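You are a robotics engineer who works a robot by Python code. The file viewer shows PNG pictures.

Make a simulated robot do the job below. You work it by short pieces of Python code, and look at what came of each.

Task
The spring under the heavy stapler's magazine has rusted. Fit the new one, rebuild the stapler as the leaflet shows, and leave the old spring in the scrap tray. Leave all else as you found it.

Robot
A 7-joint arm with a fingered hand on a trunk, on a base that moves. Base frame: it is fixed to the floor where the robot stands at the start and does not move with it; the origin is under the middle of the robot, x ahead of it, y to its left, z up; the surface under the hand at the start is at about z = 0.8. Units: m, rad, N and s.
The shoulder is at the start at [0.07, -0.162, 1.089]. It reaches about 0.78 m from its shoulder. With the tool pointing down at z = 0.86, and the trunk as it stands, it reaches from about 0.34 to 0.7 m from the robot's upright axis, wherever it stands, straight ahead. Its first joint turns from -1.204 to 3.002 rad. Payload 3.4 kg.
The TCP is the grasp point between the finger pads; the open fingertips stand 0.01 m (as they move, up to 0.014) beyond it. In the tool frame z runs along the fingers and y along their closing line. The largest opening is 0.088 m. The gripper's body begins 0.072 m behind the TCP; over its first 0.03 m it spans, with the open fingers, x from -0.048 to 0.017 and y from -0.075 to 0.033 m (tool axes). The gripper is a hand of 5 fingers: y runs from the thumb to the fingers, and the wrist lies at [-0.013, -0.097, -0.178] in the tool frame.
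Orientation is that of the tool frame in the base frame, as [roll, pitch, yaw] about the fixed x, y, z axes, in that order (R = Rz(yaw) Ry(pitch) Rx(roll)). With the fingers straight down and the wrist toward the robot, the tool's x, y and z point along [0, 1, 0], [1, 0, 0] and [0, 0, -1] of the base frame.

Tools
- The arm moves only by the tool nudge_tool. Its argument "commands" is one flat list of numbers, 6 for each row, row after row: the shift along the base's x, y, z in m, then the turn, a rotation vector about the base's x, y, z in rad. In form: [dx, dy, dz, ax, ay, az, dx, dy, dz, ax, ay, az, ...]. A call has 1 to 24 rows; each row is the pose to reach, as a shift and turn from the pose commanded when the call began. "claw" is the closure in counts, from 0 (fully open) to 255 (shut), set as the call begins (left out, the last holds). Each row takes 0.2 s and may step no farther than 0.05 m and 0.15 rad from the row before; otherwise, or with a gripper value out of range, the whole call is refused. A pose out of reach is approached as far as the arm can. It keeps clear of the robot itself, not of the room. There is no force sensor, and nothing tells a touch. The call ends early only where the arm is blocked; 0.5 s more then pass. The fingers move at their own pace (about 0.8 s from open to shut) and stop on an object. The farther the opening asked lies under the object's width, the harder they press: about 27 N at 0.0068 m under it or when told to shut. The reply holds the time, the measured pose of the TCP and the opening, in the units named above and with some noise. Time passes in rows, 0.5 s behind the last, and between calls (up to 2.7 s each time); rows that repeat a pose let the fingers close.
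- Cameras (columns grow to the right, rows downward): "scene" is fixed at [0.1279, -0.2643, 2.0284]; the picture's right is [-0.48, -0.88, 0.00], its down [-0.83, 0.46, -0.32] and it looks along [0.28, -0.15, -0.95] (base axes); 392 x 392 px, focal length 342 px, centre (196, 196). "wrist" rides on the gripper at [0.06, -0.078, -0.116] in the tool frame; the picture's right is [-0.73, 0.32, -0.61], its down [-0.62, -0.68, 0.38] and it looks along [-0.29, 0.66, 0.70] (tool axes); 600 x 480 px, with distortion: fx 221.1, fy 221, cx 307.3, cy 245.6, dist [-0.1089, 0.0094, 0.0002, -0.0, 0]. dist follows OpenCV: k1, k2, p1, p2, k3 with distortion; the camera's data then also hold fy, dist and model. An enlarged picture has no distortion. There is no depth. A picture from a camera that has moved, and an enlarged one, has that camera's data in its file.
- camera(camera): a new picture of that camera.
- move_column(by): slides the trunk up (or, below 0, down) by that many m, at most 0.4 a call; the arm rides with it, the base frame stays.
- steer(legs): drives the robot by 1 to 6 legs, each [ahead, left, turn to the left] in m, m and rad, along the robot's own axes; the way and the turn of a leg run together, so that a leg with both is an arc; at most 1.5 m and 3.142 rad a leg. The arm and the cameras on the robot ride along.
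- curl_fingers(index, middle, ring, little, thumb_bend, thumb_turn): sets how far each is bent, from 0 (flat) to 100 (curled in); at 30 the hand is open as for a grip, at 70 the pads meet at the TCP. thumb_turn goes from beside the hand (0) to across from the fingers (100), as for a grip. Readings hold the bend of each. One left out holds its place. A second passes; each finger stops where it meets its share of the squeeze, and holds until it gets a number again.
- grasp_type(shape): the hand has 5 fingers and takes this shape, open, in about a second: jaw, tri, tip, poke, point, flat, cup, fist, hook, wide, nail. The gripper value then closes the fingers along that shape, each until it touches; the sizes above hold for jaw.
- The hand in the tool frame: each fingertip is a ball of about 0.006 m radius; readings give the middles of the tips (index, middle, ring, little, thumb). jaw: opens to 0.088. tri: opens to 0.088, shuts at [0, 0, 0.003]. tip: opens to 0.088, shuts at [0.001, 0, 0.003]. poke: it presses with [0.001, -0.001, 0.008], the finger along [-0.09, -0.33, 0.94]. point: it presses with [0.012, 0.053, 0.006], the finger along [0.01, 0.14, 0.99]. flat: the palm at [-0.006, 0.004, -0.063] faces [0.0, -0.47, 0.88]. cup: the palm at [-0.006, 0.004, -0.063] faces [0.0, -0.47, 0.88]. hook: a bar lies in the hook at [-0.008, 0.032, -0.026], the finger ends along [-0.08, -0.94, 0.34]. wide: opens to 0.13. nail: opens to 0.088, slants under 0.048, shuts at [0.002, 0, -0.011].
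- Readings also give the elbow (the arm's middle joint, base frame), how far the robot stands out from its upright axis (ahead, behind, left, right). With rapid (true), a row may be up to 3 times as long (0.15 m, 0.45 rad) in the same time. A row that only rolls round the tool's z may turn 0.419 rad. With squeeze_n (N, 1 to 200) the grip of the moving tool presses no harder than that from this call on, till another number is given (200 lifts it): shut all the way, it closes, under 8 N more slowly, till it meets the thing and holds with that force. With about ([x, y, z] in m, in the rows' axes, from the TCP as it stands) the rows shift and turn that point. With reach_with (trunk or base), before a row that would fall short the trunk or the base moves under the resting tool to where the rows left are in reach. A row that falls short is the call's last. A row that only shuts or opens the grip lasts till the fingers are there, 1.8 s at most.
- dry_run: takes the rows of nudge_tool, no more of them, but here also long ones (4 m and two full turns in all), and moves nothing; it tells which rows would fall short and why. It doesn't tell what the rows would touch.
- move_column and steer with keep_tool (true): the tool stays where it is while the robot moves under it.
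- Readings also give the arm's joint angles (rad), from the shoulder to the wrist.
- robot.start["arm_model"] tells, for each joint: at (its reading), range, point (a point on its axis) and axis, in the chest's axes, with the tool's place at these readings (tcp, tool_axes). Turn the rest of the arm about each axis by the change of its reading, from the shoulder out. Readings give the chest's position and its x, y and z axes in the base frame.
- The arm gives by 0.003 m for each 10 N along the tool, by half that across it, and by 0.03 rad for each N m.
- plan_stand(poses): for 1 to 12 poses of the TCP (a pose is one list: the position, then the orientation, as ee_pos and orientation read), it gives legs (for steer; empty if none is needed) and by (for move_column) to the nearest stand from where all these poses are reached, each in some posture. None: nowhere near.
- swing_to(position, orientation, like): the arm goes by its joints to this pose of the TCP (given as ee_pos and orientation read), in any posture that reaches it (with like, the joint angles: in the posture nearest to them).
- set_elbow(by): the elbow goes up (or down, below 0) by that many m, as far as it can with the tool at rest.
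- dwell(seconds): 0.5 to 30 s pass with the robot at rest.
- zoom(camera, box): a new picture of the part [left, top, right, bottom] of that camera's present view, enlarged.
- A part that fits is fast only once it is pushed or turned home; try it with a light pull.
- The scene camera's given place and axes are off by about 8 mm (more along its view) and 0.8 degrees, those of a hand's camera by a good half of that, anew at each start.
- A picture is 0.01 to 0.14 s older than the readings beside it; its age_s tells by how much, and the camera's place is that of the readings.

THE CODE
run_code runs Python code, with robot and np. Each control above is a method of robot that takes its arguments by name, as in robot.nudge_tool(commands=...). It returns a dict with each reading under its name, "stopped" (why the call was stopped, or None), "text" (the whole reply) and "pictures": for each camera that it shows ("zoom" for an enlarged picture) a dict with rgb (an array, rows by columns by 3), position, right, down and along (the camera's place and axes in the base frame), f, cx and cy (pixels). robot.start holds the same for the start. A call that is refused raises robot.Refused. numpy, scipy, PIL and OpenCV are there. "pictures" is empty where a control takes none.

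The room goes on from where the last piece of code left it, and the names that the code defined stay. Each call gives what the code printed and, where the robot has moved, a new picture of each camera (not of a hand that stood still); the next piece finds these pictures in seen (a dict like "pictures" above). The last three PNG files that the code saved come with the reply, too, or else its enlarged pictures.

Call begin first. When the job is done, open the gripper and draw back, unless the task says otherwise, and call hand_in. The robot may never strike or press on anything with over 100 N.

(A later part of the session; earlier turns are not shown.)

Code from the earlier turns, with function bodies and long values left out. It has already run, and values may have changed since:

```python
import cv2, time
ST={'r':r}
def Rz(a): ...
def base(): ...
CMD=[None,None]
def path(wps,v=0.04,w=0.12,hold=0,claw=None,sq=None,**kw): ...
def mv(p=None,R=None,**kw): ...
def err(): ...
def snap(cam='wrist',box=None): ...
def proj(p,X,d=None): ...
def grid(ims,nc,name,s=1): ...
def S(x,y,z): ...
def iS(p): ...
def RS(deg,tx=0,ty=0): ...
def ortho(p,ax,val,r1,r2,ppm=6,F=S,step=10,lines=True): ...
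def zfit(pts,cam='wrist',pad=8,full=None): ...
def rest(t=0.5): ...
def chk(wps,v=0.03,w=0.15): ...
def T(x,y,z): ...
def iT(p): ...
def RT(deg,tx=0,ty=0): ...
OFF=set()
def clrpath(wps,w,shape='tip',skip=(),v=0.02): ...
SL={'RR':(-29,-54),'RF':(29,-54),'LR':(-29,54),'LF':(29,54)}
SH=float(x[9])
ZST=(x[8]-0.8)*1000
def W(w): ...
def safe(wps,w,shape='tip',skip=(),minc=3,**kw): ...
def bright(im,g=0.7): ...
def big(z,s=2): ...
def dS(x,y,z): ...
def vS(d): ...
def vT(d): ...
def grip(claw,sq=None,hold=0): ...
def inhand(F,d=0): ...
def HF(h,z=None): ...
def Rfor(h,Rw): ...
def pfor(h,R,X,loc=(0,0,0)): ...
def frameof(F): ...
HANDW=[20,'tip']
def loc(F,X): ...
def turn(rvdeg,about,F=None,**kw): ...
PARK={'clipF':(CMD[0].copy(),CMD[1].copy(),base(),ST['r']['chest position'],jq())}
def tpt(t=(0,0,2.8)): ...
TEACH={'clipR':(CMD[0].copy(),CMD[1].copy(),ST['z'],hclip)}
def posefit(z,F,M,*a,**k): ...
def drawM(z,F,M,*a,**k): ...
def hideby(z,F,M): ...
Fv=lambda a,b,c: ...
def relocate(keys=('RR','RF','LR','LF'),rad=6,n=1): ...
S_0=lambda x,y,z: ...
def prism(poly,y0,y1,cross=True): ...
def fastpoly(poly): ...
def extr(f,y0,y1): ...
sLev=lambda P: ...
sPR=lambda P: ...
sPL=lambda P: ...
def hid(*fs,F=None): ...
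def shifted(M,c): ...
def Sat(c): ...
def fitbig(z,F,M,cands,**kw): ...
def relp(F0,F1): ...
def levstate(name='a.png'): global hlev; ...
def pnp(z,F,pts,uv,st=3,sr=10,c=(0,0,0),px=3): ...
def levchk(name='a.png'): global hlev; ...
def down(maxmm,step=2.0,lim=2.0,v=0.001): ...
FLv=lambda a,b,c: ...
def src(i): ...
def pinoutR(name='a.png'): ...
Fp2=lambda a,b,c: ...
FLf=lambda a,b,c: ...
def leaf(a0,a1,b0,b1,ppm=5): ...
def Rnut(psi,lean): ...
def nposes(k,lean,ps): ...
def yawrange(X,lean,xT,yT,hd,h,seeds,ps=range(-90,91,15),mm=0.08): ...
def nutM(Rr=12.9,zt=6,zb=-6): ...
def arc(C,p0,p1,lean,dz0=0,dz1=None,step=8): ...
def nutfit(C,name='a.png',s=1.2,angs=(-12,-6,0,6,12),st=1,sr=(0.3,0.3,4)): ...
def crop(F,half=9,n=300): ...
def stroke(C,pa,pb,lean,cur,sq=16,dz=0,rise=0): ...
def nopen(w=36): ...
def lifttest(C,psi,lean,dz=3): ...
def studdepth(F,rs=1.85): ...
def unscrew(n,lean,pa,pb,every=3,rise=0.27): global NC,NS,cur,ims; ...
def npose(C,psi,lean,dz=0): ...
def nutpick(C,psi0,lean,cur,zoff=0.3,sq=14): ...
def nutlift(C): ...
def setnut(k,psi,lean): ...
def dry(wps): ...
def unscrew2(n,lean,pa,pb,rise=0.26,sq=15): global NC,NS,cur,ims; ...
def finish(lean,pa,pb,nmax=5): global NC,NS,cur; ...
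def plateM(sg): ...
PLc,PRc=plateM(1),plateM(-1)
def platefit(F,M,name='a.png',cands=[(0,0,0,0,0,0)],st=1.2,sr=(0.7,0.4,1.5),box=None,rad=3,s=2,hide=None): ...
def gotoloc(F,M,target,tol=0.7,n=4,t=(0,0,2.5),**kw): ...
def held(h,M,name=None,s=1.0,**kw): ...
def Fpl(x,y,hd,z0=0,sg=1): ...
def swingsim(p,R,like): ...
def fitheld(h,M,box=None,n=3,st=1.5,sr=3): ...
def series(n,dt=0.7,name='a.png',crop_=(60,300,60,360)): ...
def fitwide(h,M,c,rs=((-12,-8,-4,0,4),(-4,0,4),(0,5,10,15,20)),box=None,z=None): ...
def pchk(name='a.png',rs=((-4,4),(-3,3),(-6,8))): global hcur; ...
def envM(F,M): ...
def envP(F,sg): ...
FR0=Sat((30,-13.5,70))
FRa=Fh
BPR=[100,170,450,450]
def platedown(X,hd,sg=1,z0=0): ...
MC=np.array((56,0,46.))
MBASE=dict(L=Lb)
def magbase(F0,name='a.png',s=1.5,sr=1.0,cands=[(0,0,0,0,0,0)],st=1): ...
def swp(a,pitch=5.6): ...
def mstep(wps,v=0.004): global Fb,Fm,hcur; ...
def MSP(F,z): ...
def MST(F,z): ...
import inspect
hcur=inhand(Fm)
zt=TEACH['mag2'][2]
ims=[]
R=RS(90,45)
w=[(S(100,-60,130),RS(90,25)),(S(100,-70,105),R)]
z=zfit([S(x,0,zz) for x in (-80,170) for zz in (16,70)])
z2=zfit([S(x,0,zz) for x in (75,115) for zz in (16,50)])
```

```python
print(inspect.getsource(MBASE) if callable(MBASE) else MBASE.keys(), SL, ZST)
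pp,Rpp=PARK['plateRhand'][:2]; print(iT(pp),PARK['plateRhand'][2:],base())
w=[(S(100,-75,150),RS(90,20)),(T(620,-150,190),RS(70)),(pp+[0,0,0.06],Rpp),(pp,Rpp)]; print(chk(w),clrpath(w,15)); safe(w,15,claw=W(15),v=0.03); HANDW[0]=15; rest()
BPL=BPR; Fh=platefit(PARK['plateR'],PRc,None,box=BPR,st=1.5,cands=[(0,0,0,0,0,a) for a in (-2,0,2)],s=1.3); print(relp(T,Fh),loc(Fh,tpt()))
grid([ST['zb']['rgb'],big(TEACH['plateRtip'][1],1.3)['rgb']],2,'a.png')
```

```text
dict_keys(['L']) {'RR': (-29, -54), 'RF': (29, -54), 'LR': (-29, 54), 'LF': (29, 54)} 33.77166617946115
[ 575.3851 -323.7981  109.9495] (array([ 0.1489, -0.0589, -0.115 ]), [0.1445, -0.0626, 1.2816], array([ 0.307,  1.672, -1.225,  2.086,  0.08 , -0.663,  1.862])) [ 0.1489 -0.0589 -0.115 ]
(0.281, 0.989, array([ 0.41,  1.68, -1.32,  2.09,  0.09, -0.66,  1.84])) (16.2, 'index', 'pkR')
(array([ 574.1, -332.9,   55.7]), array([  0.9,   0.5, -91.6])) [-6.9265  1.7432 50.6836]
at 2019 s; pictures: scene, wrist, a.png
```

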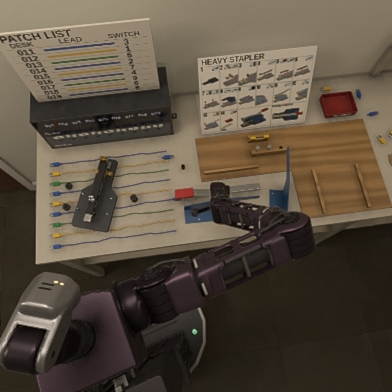

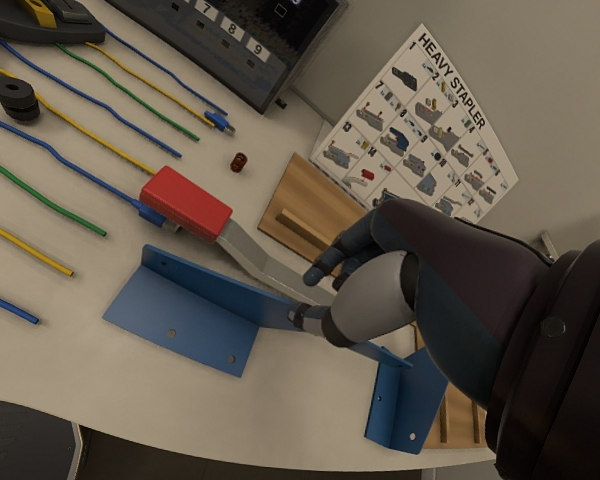

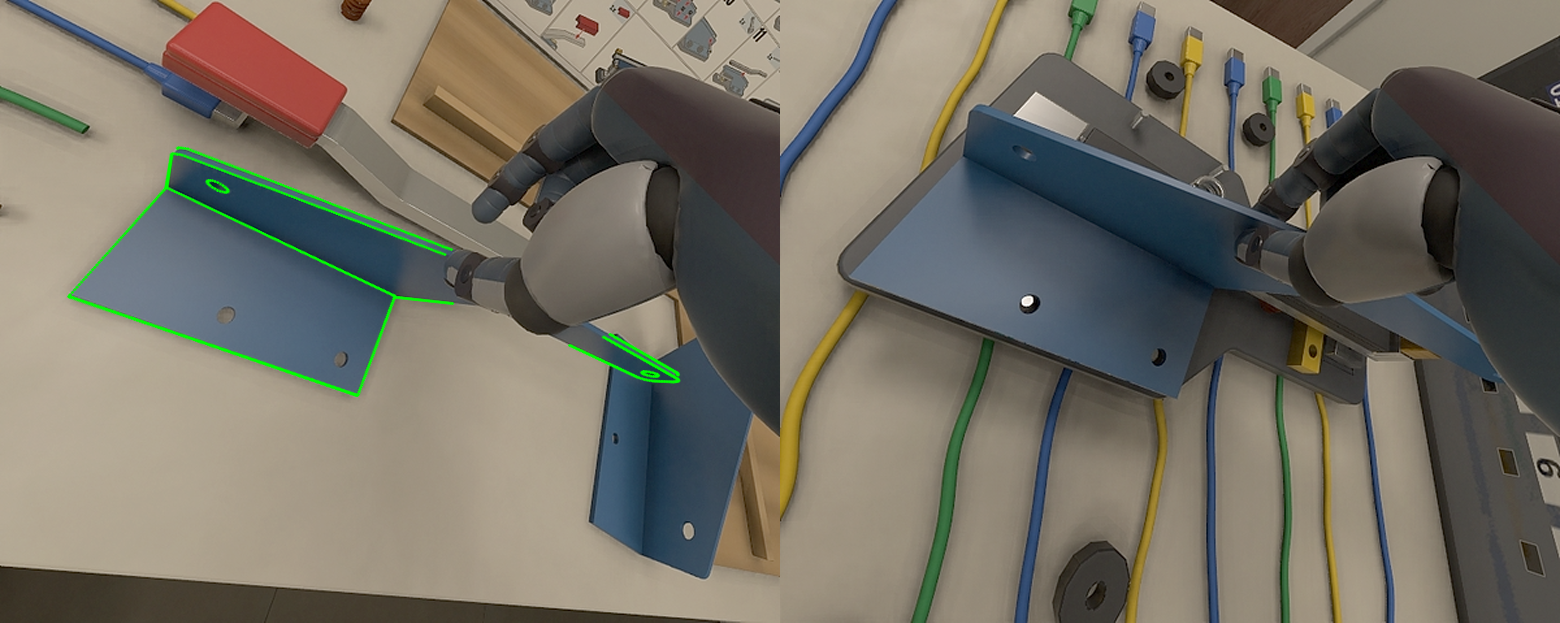

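```python
FRp=Fh; o=ortho(ST['z'],'z',-50,(-75,20),(-55,-25),12,Fh,5); 
R=Rfor((None,(np.eye(3)@RS(84).T@Rz(SH)).T),frameof(Fh)[1].T*1000) if False else RT(-91.6+84); mv(CMD[0],R)
Fh=gotoloc(FRp,PRc,(-7.5,-0.5,36),n=2,box=BPR,name=None); Fh=gotoloc(FRp,PRc,(-7.5,-0.3,14.5),n=3,box=BPR,name=None,tol=1,s=1.3); grid([o,ST['zb']['rgb']],1,'a.png')
```

```text
at [-7.1  2.1 51.3] (array([  71.8, -428.1,   55.6]), array([  0.8,   0.6, -73.6]))
  at [-9.1 -1.1 36.3] (array([  71.6, -426.9,   56.2]), array([  0.7,   0.4, -73.5]))
  at [-9.2 -1.2 36.4] (array([  71.7, -426.9,   56. ]), array([  0.7,   0.5, -73.5]))
  at [-8.  -0.  14.3] (array([  71.7, -426.5,   56.1]), array([  0.7,   0.1, -73.6]))
at 2023 s; pictures: scene, wrist, a.png
```

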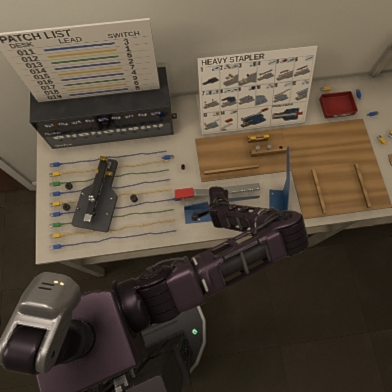

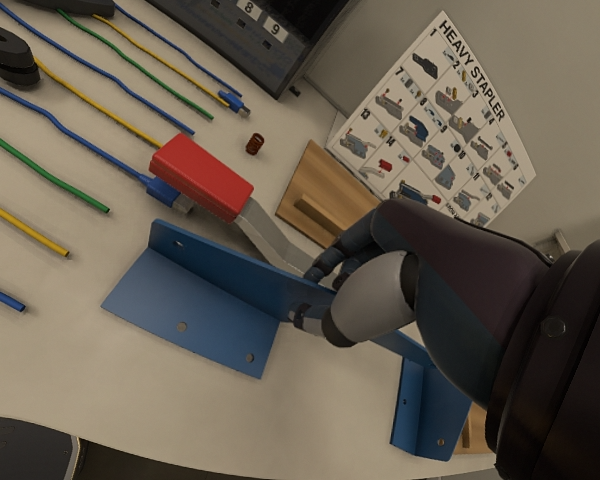

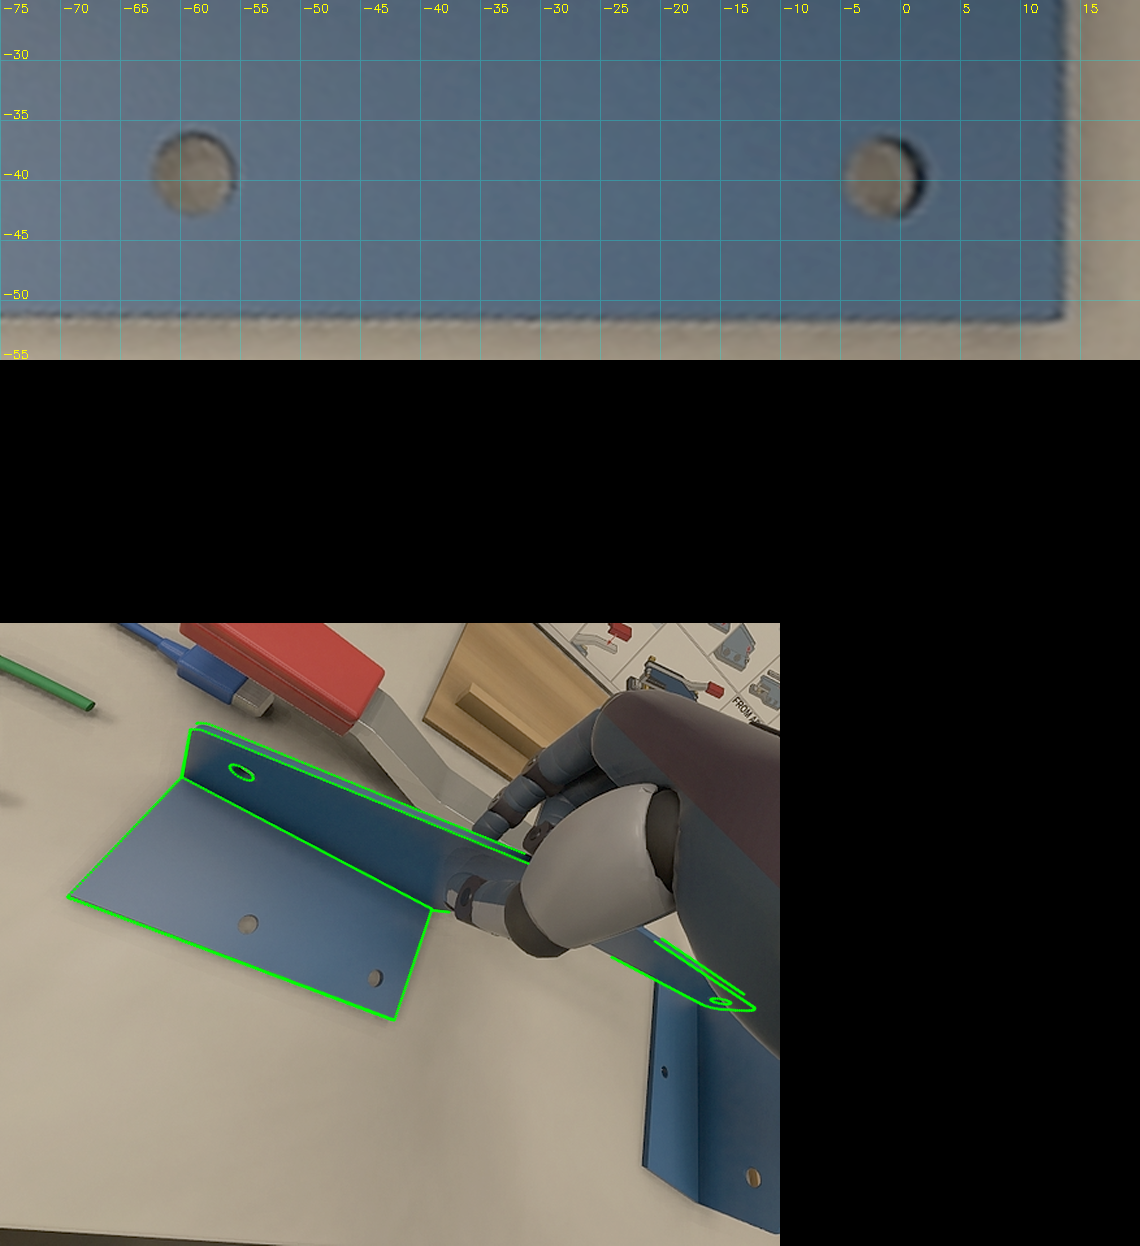

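```python
grip(255,sq=16,hold=1); HANDW[0]=2; Fh=platefit(FRp,PRc,None,box=BPR); print(relp(FRp,Fh),loc(Fh,tpt())); hpl=hcur=inhand(Fh); PM=PRc; PC=(-7.5,0,14.5); OFF.add('pkR')
ims=[]
for dz in (4,6,10,25):
    mv(CMD[0]+[0,0,dz/1000],v=0.002 if dz<20 else 0.004); Fh=pchk(None,((-5,5),(-6,4),(-4,4))); print('   T',relp(T,Fh),vT(err()[0])); ims.append(ST['zb']['rgb'])
grid(ims[1::2],2,'a.png')
```

```text
grip 0.0 [70.0, 96.0, 98.0, 99.0, 70.0, 100.0] [[0.0024, 0.0039, 0.0028], [-0.007, -0.0033, -0.0446], [0.0003, -0.0058, 0.0027]]
(array([-0.2, -1.3,  0.4]), array([1. , 0.9, 0.8])) [-9.4551  2.6823 13.1987]
  about pinch (array([-1.6,  1.1, -0.1]), array([-0.8, -3.6,  0.8]))
  total (array([-0.7,  1. ,  0.4]), array([-0.8, -3.6,  0.8])) tip at [-7.9  1.6 13.4]
   T (array([ 574.7, -332.8,   60.1]), array([ -1. ,  -1.9, -89.9])) [ 1.4 -0.5 -0.7]
  about pinch (array([-1.3, -0.1, -0.2]), array([ 0.4, -2.6, -0.9]))
  total (array([-1.4,  0.9,  0.5]), array([-0.4, -6.2, -0.1])) tip at [-6.7  1.7 13.5]
   T (array([ 573.6, -332.8,   66.8]), array([ -2.7,  -4.3, -90.8])) [1.2 0.9 0.8]
  about pinch (array([-0.1, -0.1, -0.1]), array([ 0. , -0.1, -0.4]))
  total (array([-1.4,  0.8,  0.4]), array([-0.3, -6.2, -0.4])) tip at [-6.6  1.7 13.6]
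   T (array([ 571.8, -331.7,   75.9]), array([ -2.8,  -4.3, -91.3])) [ 0.2 -0.5 -0.6]
  about pinch (array([ 0.4,  0.1, -0.1]), array([-0.1,  0.7,  0. ]))
  total (array([-1.1,  0.9,  0.3]), array([-0.4, -5.6, -0.4])) tip at [-7.   1.6 13.7]
   T (array([ 572.5, -333.3,  101.6]), array([ -2.4,  -3.8, -91.2])) [ 0.3 -1.7 -0.2]
at 2030 s; pictures: scene, wrist, a.png
```

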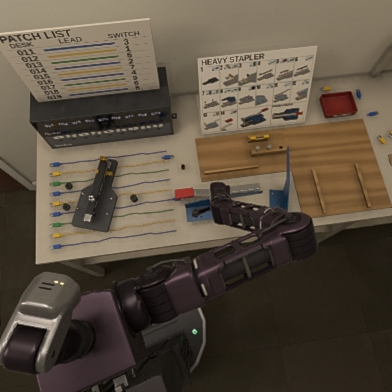

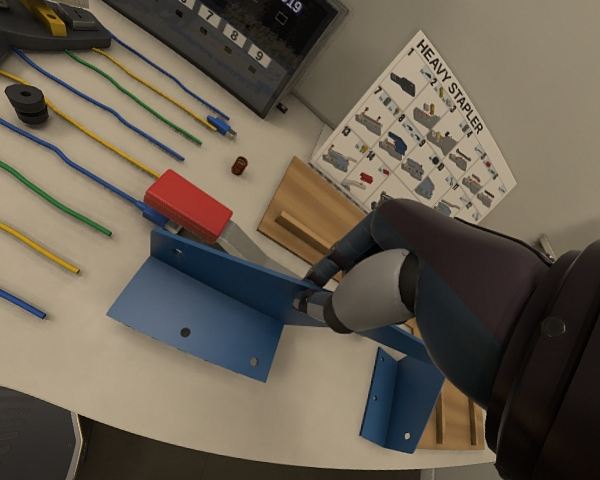

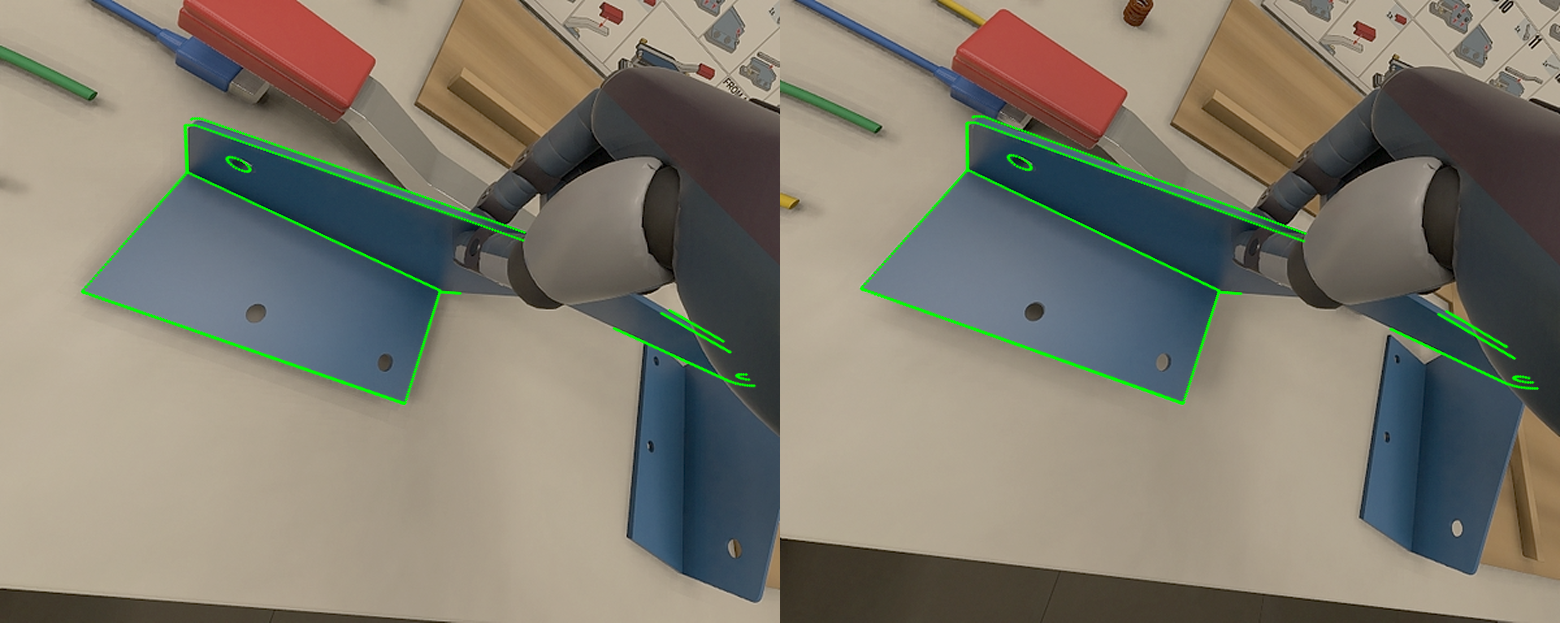

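```python
HOL={-1:[(-58.8,-39.6),(-1.1,-39.8)],1:[(-58.8,39.6),(-1.1,39.8)]}
def plpose(h,sg,off,yaw=0):
    "hand pose putting the rear hole's underside at the rear stud's top + off, plate heading = yaw; hand kept as upright as now"
    Fh=HF(h,snap()); o,E=frameof(Fh); a=np.degrees(np.arctan2(E[0,1],E[0,0])-SH); R=Rz(np.radians(yaw-a))@CMD[1]
    return pfor(h,R,S(-29+off[0],54*sg+off[1],33.8+off[2]),HOL[sg][0]+(-54,)),R
w=[(T(578,-320,165),None),(T(590,-170,165),RS(60)),plpose(hcur,-1,(0,-70,45))]; print(chk(w),iS(w[-1][0]),dry(w)[:60]); path(w,v=0.01,w=0.05); Fh=pchk(None,((-4,4),(-4,4),(-4,4))); print(relp(S,Fh))
w=[plpose(hcur,-1,(0,-25,12))]; print(clrpath(w,2)); path(w,v=0.005); Fh=pchk('a.png',((-3,3),(-3,3),(-3,3))); print(relp(S,Fh))
```

```text
(0.272, 1.075, array([ 0.79,  0.9 , -1.08,  1.95,  1.06, -0.95,  0.06])) [ 18.0438 -83.8159 153.2402] every row is in reach
fingertips at the last pose, as now be
  about pinch (array([-1. , -0.2,  0.4]), array([-0.4, -3. , -1.7]))
  total (array([-1.4,  0.4,  1.1]), array([-0.7, -8.6, -2.1])) tip at [-6.2  1.8 13.2]
(array([ 28.1, -85.2, 137.7]), array([ 0.9, -6.7, -1.6]))
(35.9, 'index', 'mag')
  about pinch (array([ 0.8,  0.2, -0.4]), array([-0.1,  0.5,  0.8]))
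  total (array([-0.7,  0.7,  0.8]), array([-0.9, -8.1, -1.3])) tip at [-6.9  1.6 13.6]
(array([ 25.2, -39.7, 105.5]), array([ 0.5, -6.1,  0.8]))
at 2042 s; pictures: scene, wrist, a.png
```

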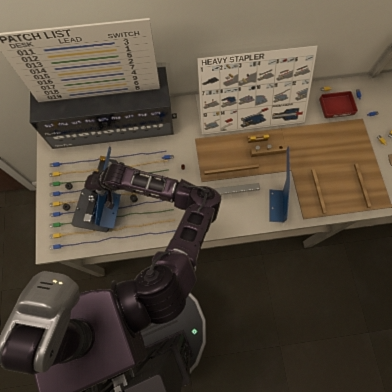

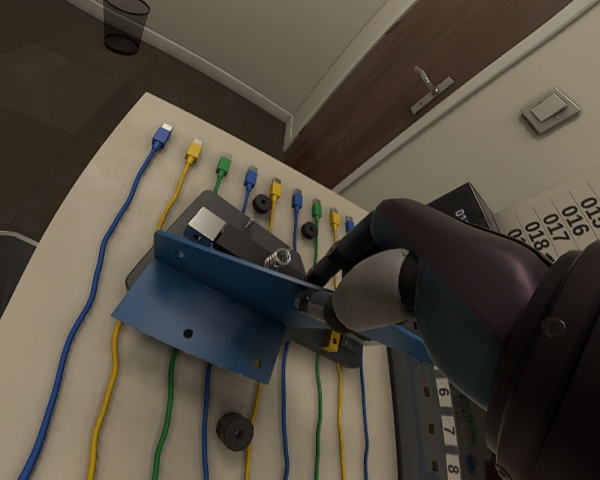

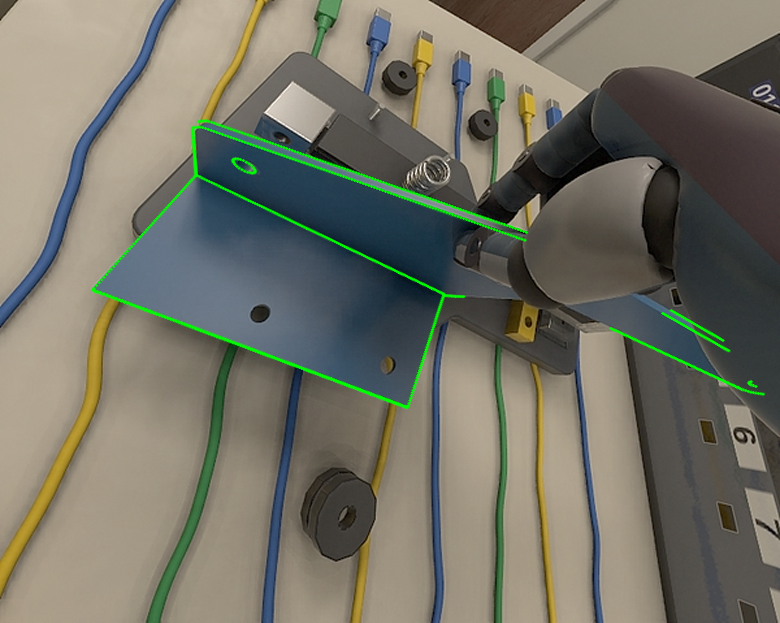

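```python
def holeview(sg,name='b.png',box=None):
    global hcur
    z=snap('wrist',BPL); ST['z']=z; Fh,_=posefit(z,HF(hcur,z),PM,0.7,1.5,rad=1.5,ds=1.5); Fh,_=posefit(z,Fh,PM,0.7,1.5,rad=1,ds=1.5,coarse=False); hcur=inhand(Fh)
    hd=hideby(z,Fh,PM); Fb,_=posefit(z,S,MBASE,(1.5,1.5,0.5),0.2,rad=3,ds=0.6,hide=hd)
    zb=big(z,1.3); drawM(zb,Fh,PM); drawM(zb,Fb,MBASE,(255,0,0),hd); ST['zb']=zb; ims=[]; f=snap(); ST['hz']=[]
    for k,(hx,hy) in enumerate(HOL[sg]):
        d=loc(Fb,Fh(hx,hy,-54))-np.array([(-29,29)[k],54*sg,33.8]); print('  hole',k,'from stud top',d.round(1))
        zz=zfit([HF(hcur,f)(hx,hy,-52)],full=f,pad=1); F2=HF(hcur,zz); im=bright(zz['rgb']).copy(); c=proj(zz,np.array([F2(hx,hy,-52)]))[0].astype(int); x0,y0=max(0,c[0]-90),max(0,c[1]-90)
        ims.append(cv2.resize(im[y0:y0+180,x0:x0+180],None,fx=2.5,fy=2.5,interpolation=cv2.INTER_CUBIC)); ST['hz'].append((zz,x0,y0))
    print('  plate in base',*relp(Fb,Fh),'err',vS(err()[0]),'tip at',loc(Fh,tpt()).round(1))
    if name: grid([cv2.resize(zb['rgb'],(562,450))]+ims,3,name)
    return Fh,Fb
w=[plpose(hcur,-1,(0,-7,5))]; path(w,v=0.003); Fh,Fb=holeview(-1,'a.png')
w=[plpose(hcur,-1,(0,-1,3.5))]; print(clrpath(w,2)); path(w,v=0.002); Fh,Fb=holeview(-1,'b.png')
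```

```text
hole 0 from stud top [ 3.1 -7.6  2. ]
  hole 1 from stud top [ 2.4 -7.3  8.9]
  plate in base [ 25.6 -21.8  96.7] [ 0.3 -6.9  0.6] err [ 1.3 -0.3  0. ] tip at [-7.4  1.5 13.7]
(19.1, 'index', 'mag')
  hole 0 from stud top [ 0.4 -0.9  2.5]
  hole 1 from stud top [-0.4 -2.3 10.4]
  plate in base [ 23.  -17.1  98.3] [ 0.7 -7.9 -1.1] err [ 1.5 -0.3 -0.1] tip at [-5.2  2.4 12.3]
at 2046 s; pictures: scene, wrist, a.png, b.png
```

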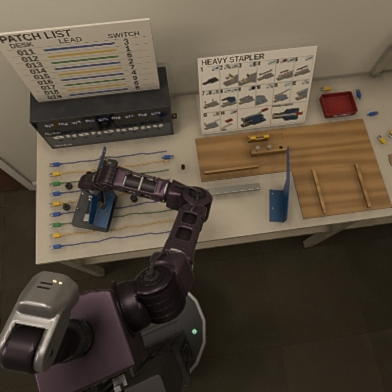

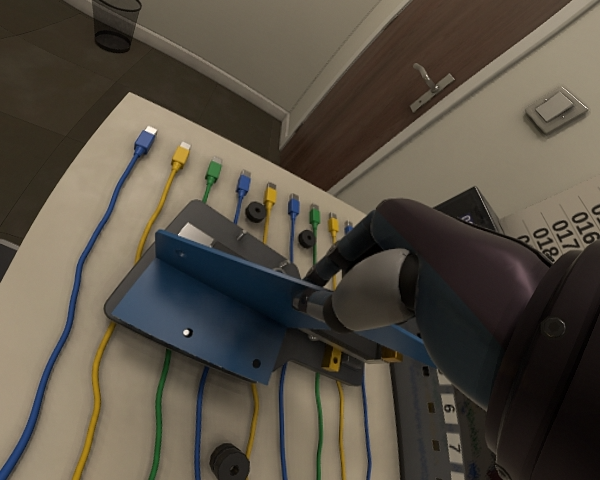

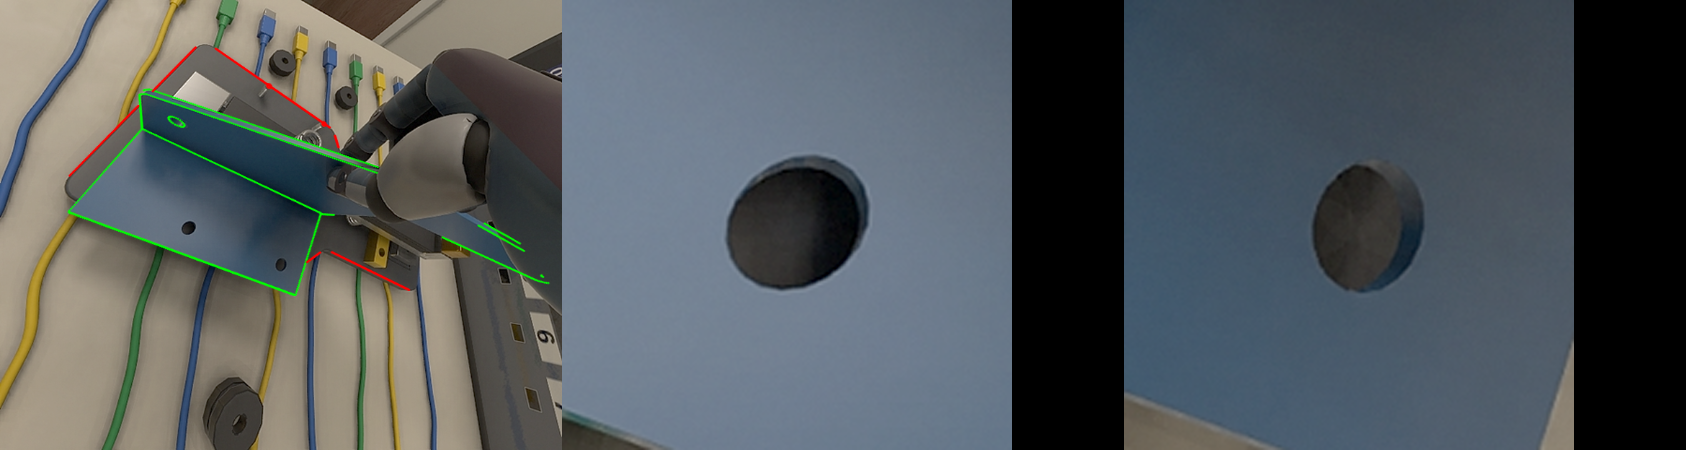

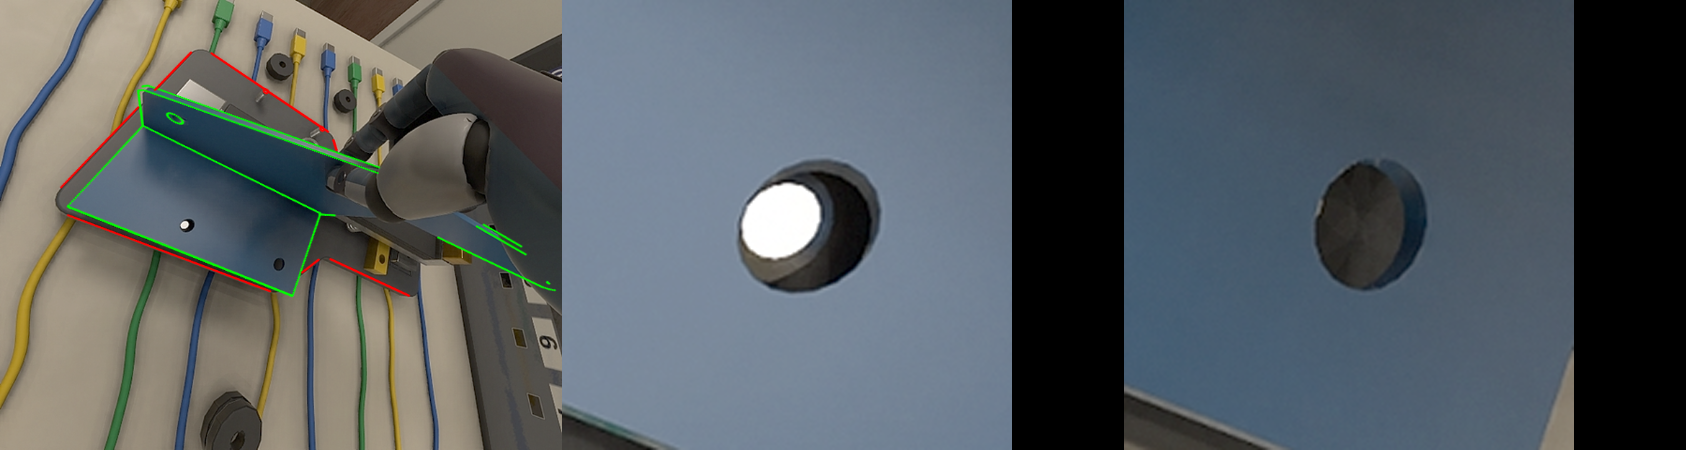

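```python
HP=Fh(-58.8,-39.6,-54); turn((0,0,1.0),HP,S,v=0.001); mv(CMD[0]+dS(-0.8,0.6,-1.5),v=0.001); rest(); Fh=pchk(None,((-2,2),(-2,2),(-2,2))); Fh,Fb=holeview(-1,'a.png')
```

```text
about pinch (array([ 0.5,  0.2, -0.4]), array([-0.2,  0.2, -0.1]))
  total (array([-1.8, -0.1,  1.6]), array([-0.8, -9.5, -2.4])) tip at [-5.7  2.3 12.7]
  hole 0 from stud top [-1.1 -0.3  0.7]
  hole 1 from stud top [-1.9 -0.9  8.3]
  plate in base [ 21.3 -15.6  96.2] [ 0.6 -7.5 -0.3] err [-0.2 -0.5  0.2] tip at [-5.9  2.2 12.9]
at 2048 s; pictures: scene, wrist, a.png
```

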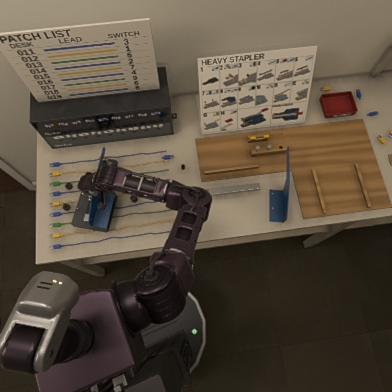

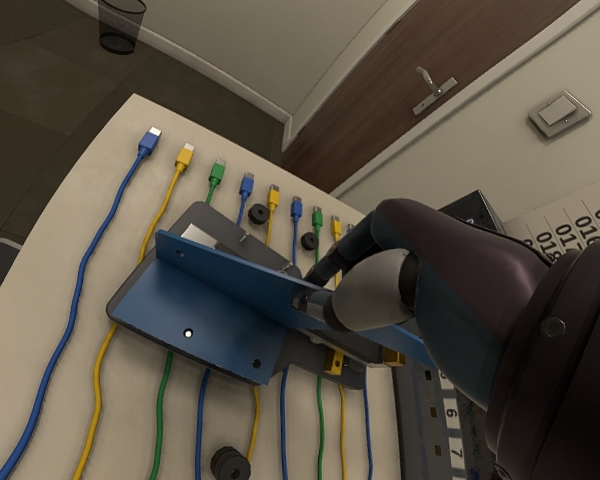

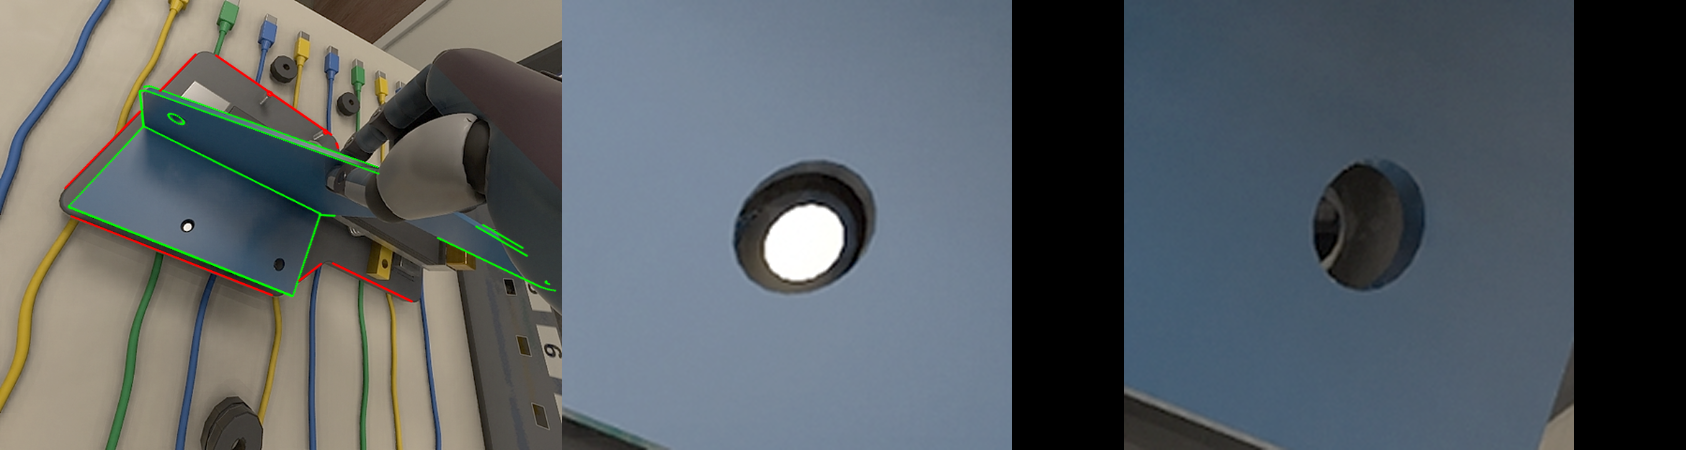

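```python
mv(CMD[0]+dS(0.4,0,-4),v=0.001); Fh,Fb=holeview(-1,'a.png'); mv(CMD[0]+dS(0,0,-3),v=0.001); Fh,Fb=holeview(-1,'b.png')
```

```text
hole 0 from stud top [-0.  -0.5 -2.7]
  hole 1 from stud top [-0.8 -0.8  4.5]
  plate in base [ 22.6 -15.1  92.1] [ 0.2 -7.2 -0.1] err [ 0.5  1.2 -0.4] tip at [-6.   2.2 12.9]
  hole 0 from stud top [ 0.3 -0.9 -5.4]
  hole 1 from stud top [-0.4 -0.8  1.3]
  plate in base [ 23.1 -15.1  89. ] [ 0.1 -6.7  0.3] err [-0.1 -0.7 -1.4] tip at [-6.8  1.9 13.3]
at 2050 s; pictures: scene, wrist, a.png, b.png
```

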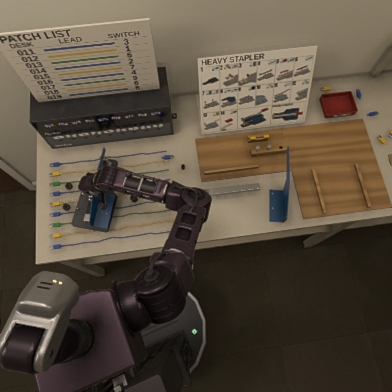

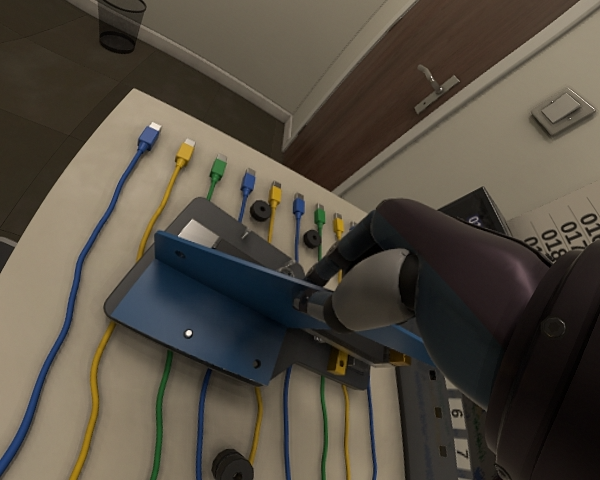

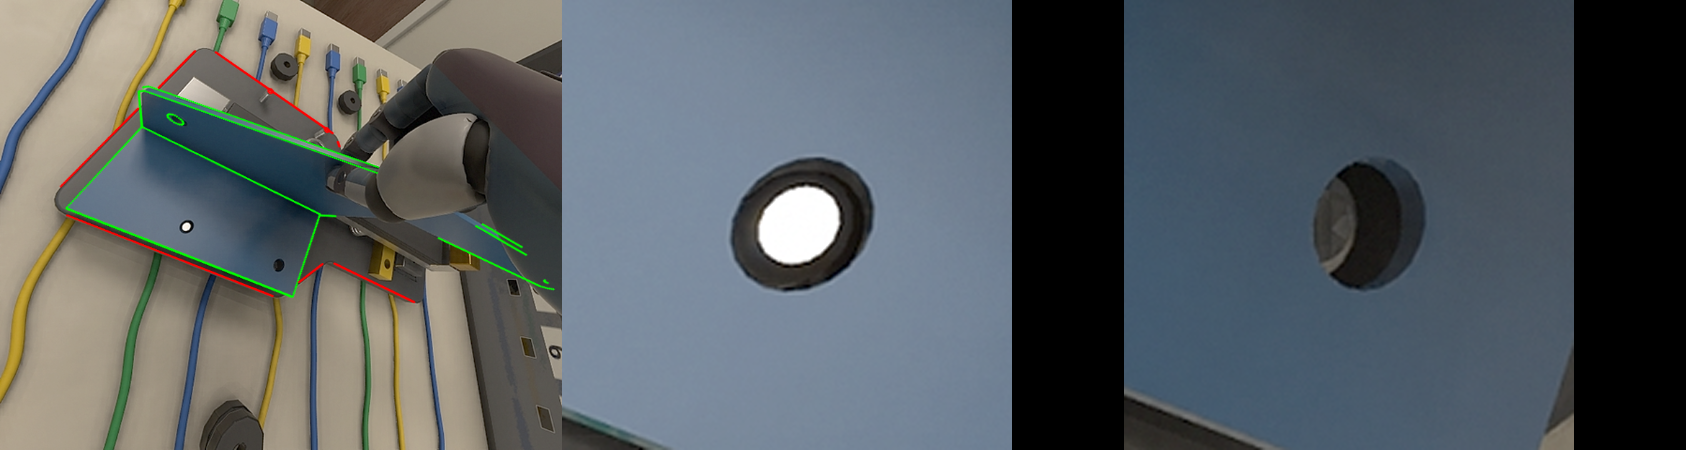

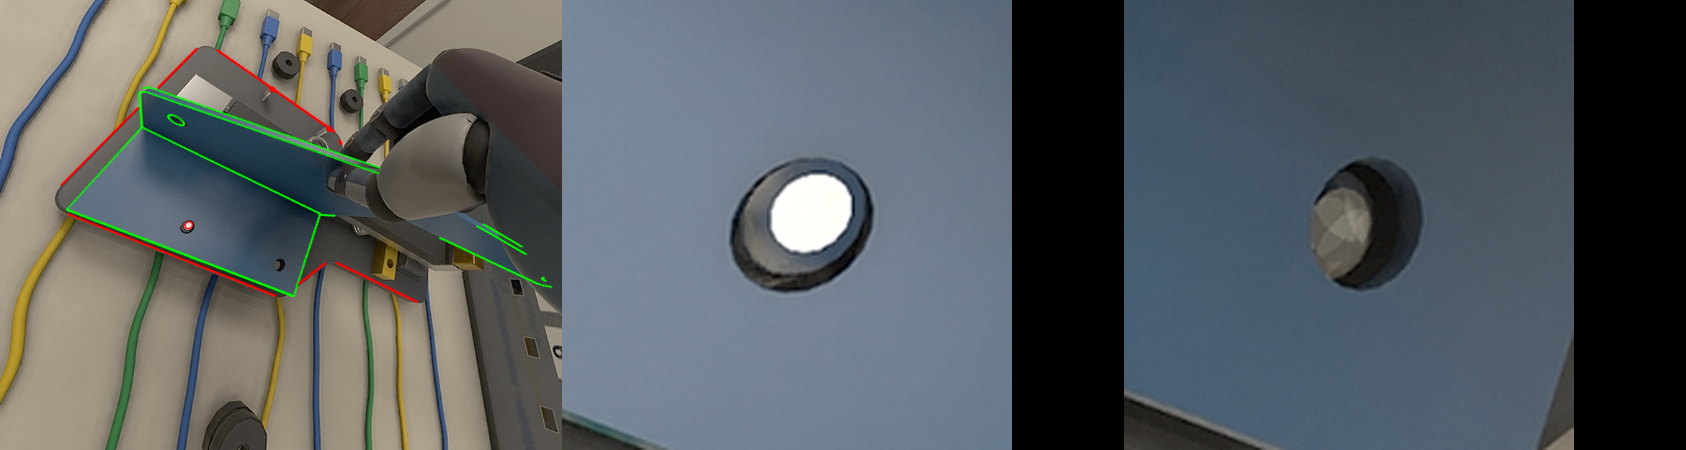

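```python
mv(CMD[0]+dS(0,0,-5),v=0.001); Fh,Fb=holeview(-1,'a.png')
pf=pfor(hcur,CMD[1],S(30+PC[0],-13.5+PC[1],70+PC[2]),PC); d=vS(pf-CMD[0]); print(d)
if vS(err()[0])[2]<2:
    mv(CMD[0]+dS(d[0]*0.45,0,d[2]*0.5),v=0.001); pchk(None,((-2,2),(-1,6),(-2,2))); Fh,Fb=holeview(-1,'b.png')
```

```text
hole 0 from stud top [-0.6 -2.9 -8.7]
  hole 1 from stud top [-1.2 -3.2 -2.2]
  plate in base [ 22.8 -18.   85.8] [ 0.7 -6.4 -0.1] err [ 0.8 -0.   0.2] tip at [-6.1  2.1 13. ]
[ 11.    1.5 -14.1]
  about pinch (array([ 1.1,  0.5, -0.7]), array([-0.1,  4.2,  0.5]))
  total (array([-1.5,  0.6, -0. ]), array([-1.1, -3.7, -1.5])) tip at [-7.2  1.7 13.8]
  hole 0 from stud top [ -0.9  -0.9 -13.6]
  hole 1 from stud top [ -1.2  -0.4 -11.8]
  plate in base [ 26.8 -14.8  76.2] [ 0.3 -1.8  0.6] err [0.3 0.4 0.5] tip at [-7.2  1.7 13.7]
at 2053 s; pictures: scene, wrist, a.png, b.png
```

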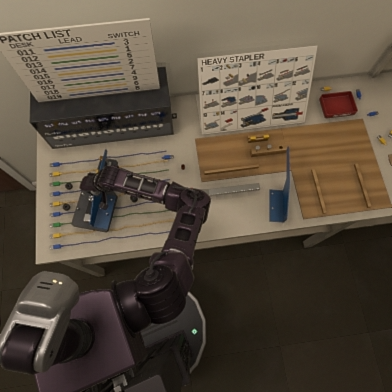

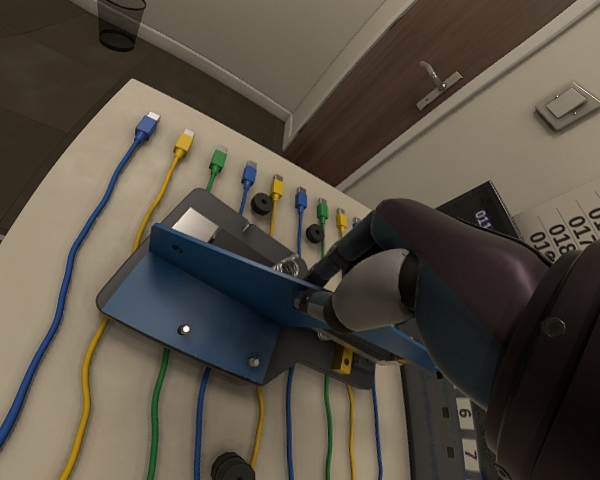

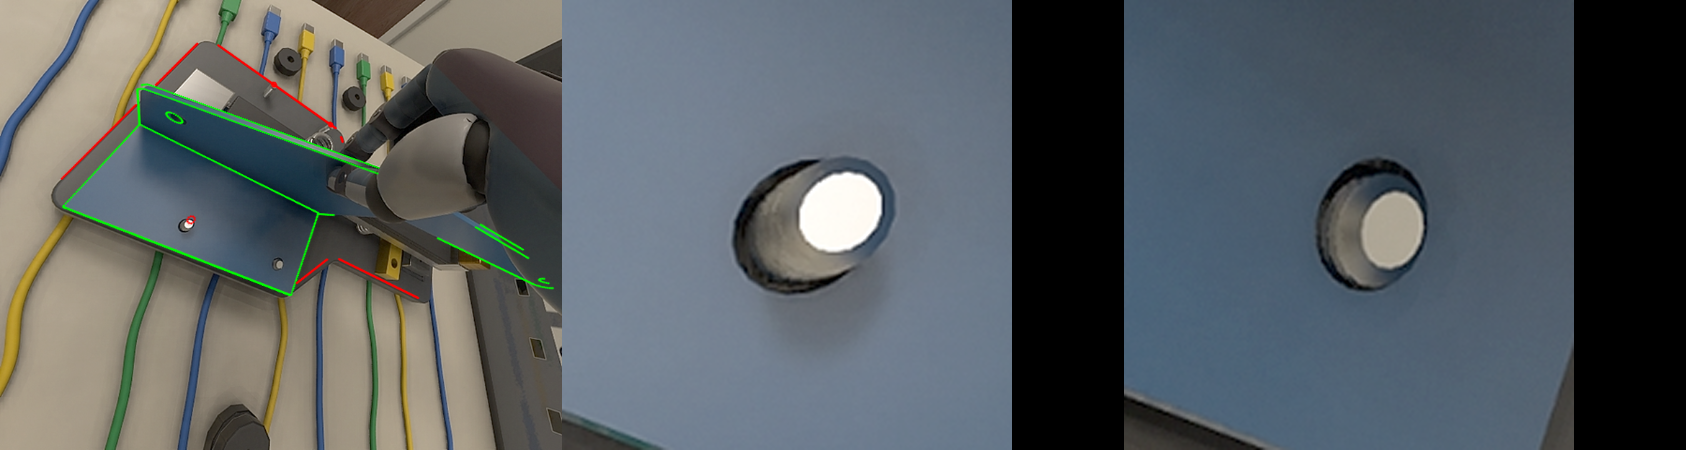

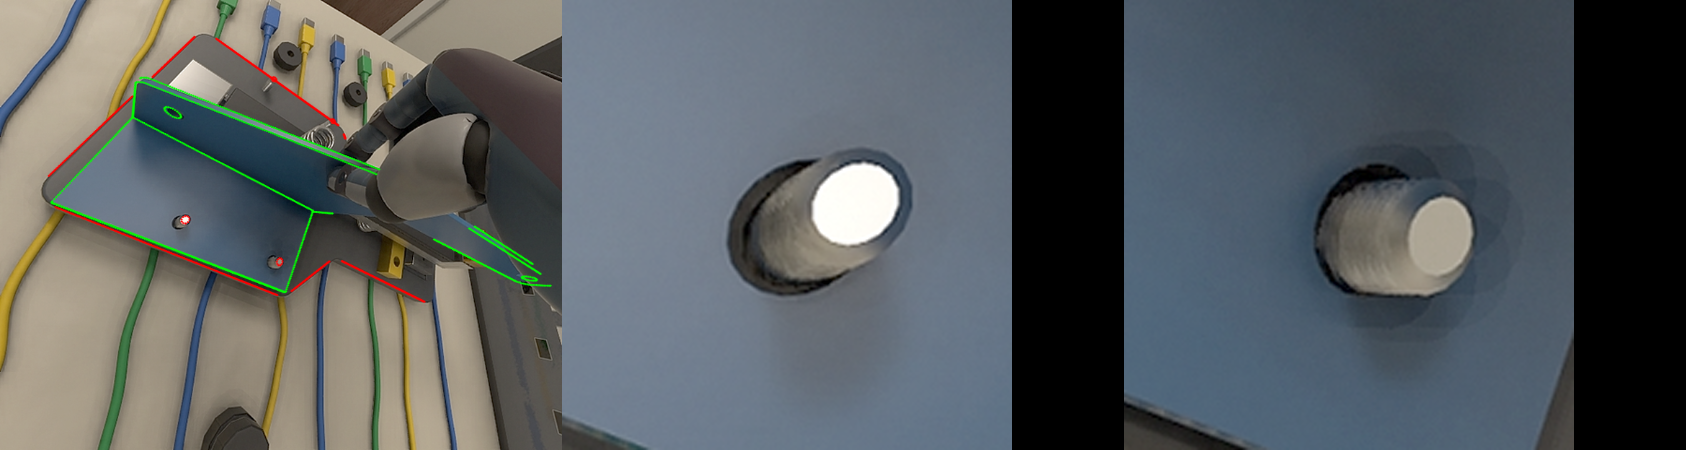

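```python
pf=pfor(hcur,CMD[1],S(30+PC[0],-13.5+PC[1],70+PC[2]),PC); d=vS(pf-CMD[0]); print(d)
mv(CMD[0]+dS(2.8,0,-3),v=0.001); down(4.5,step=1.5,lim=1.2); pchk(None,((-2,2),(-1,3),(-2,2))); Fh,Fb=holeview(-1,None)
mv(claw=W(14),hold=2); HANDW[0]=14; mv(CMD[0]+[0,0,0.04],v=0.004); rest(); OFF.discard('plateR')
Fh=platefit(FR0,PRc,'a.png',box=BPR,cands=[(0,0,0,0,0,a) for a in (-2,-1,0,1)],s=1.5); print(relp(S,Fh),loc(Fh,tpt()),relp(S,FRa))
```

```text
[ 4.8  1.  -6.4]
   down 1.5 lag 2.1 (start 0.9 ) z 90.6
   down 3.0 lag 2.3 (start 0.9 ) z 89.3
  about pinch (array([-0.2, -0.1,  0.6]), array([-0.7,  1.8, -0.2]))
  total (array([-2.2,  0.3,  0.4]), array([-1.8, -1.9, -1.7])) tip at [-6.9  1.8 13.1]
  hole 0 from stud top [ -0.6  -0.9 -15.3]
  hole 1 from stud top [ -0.9  -0.6 -15.5]
  plate in base [ 29.  -14.7  72.2] [-0.1  0.1  0.5] err [-0.2  0.2  2.6] tip at [-7.   1.8 13.1]
(array([ 29.9, -13.9,  73.6]), array([0.3, 0.6, 0.4])) [-7.6157  1.2961 49.9363] (array([ 29.5, -14.7,  73. ]), array([ 0.3,  0.6, -0.3]))
at 2060 s; pictures: scene, wrist, a.png
```

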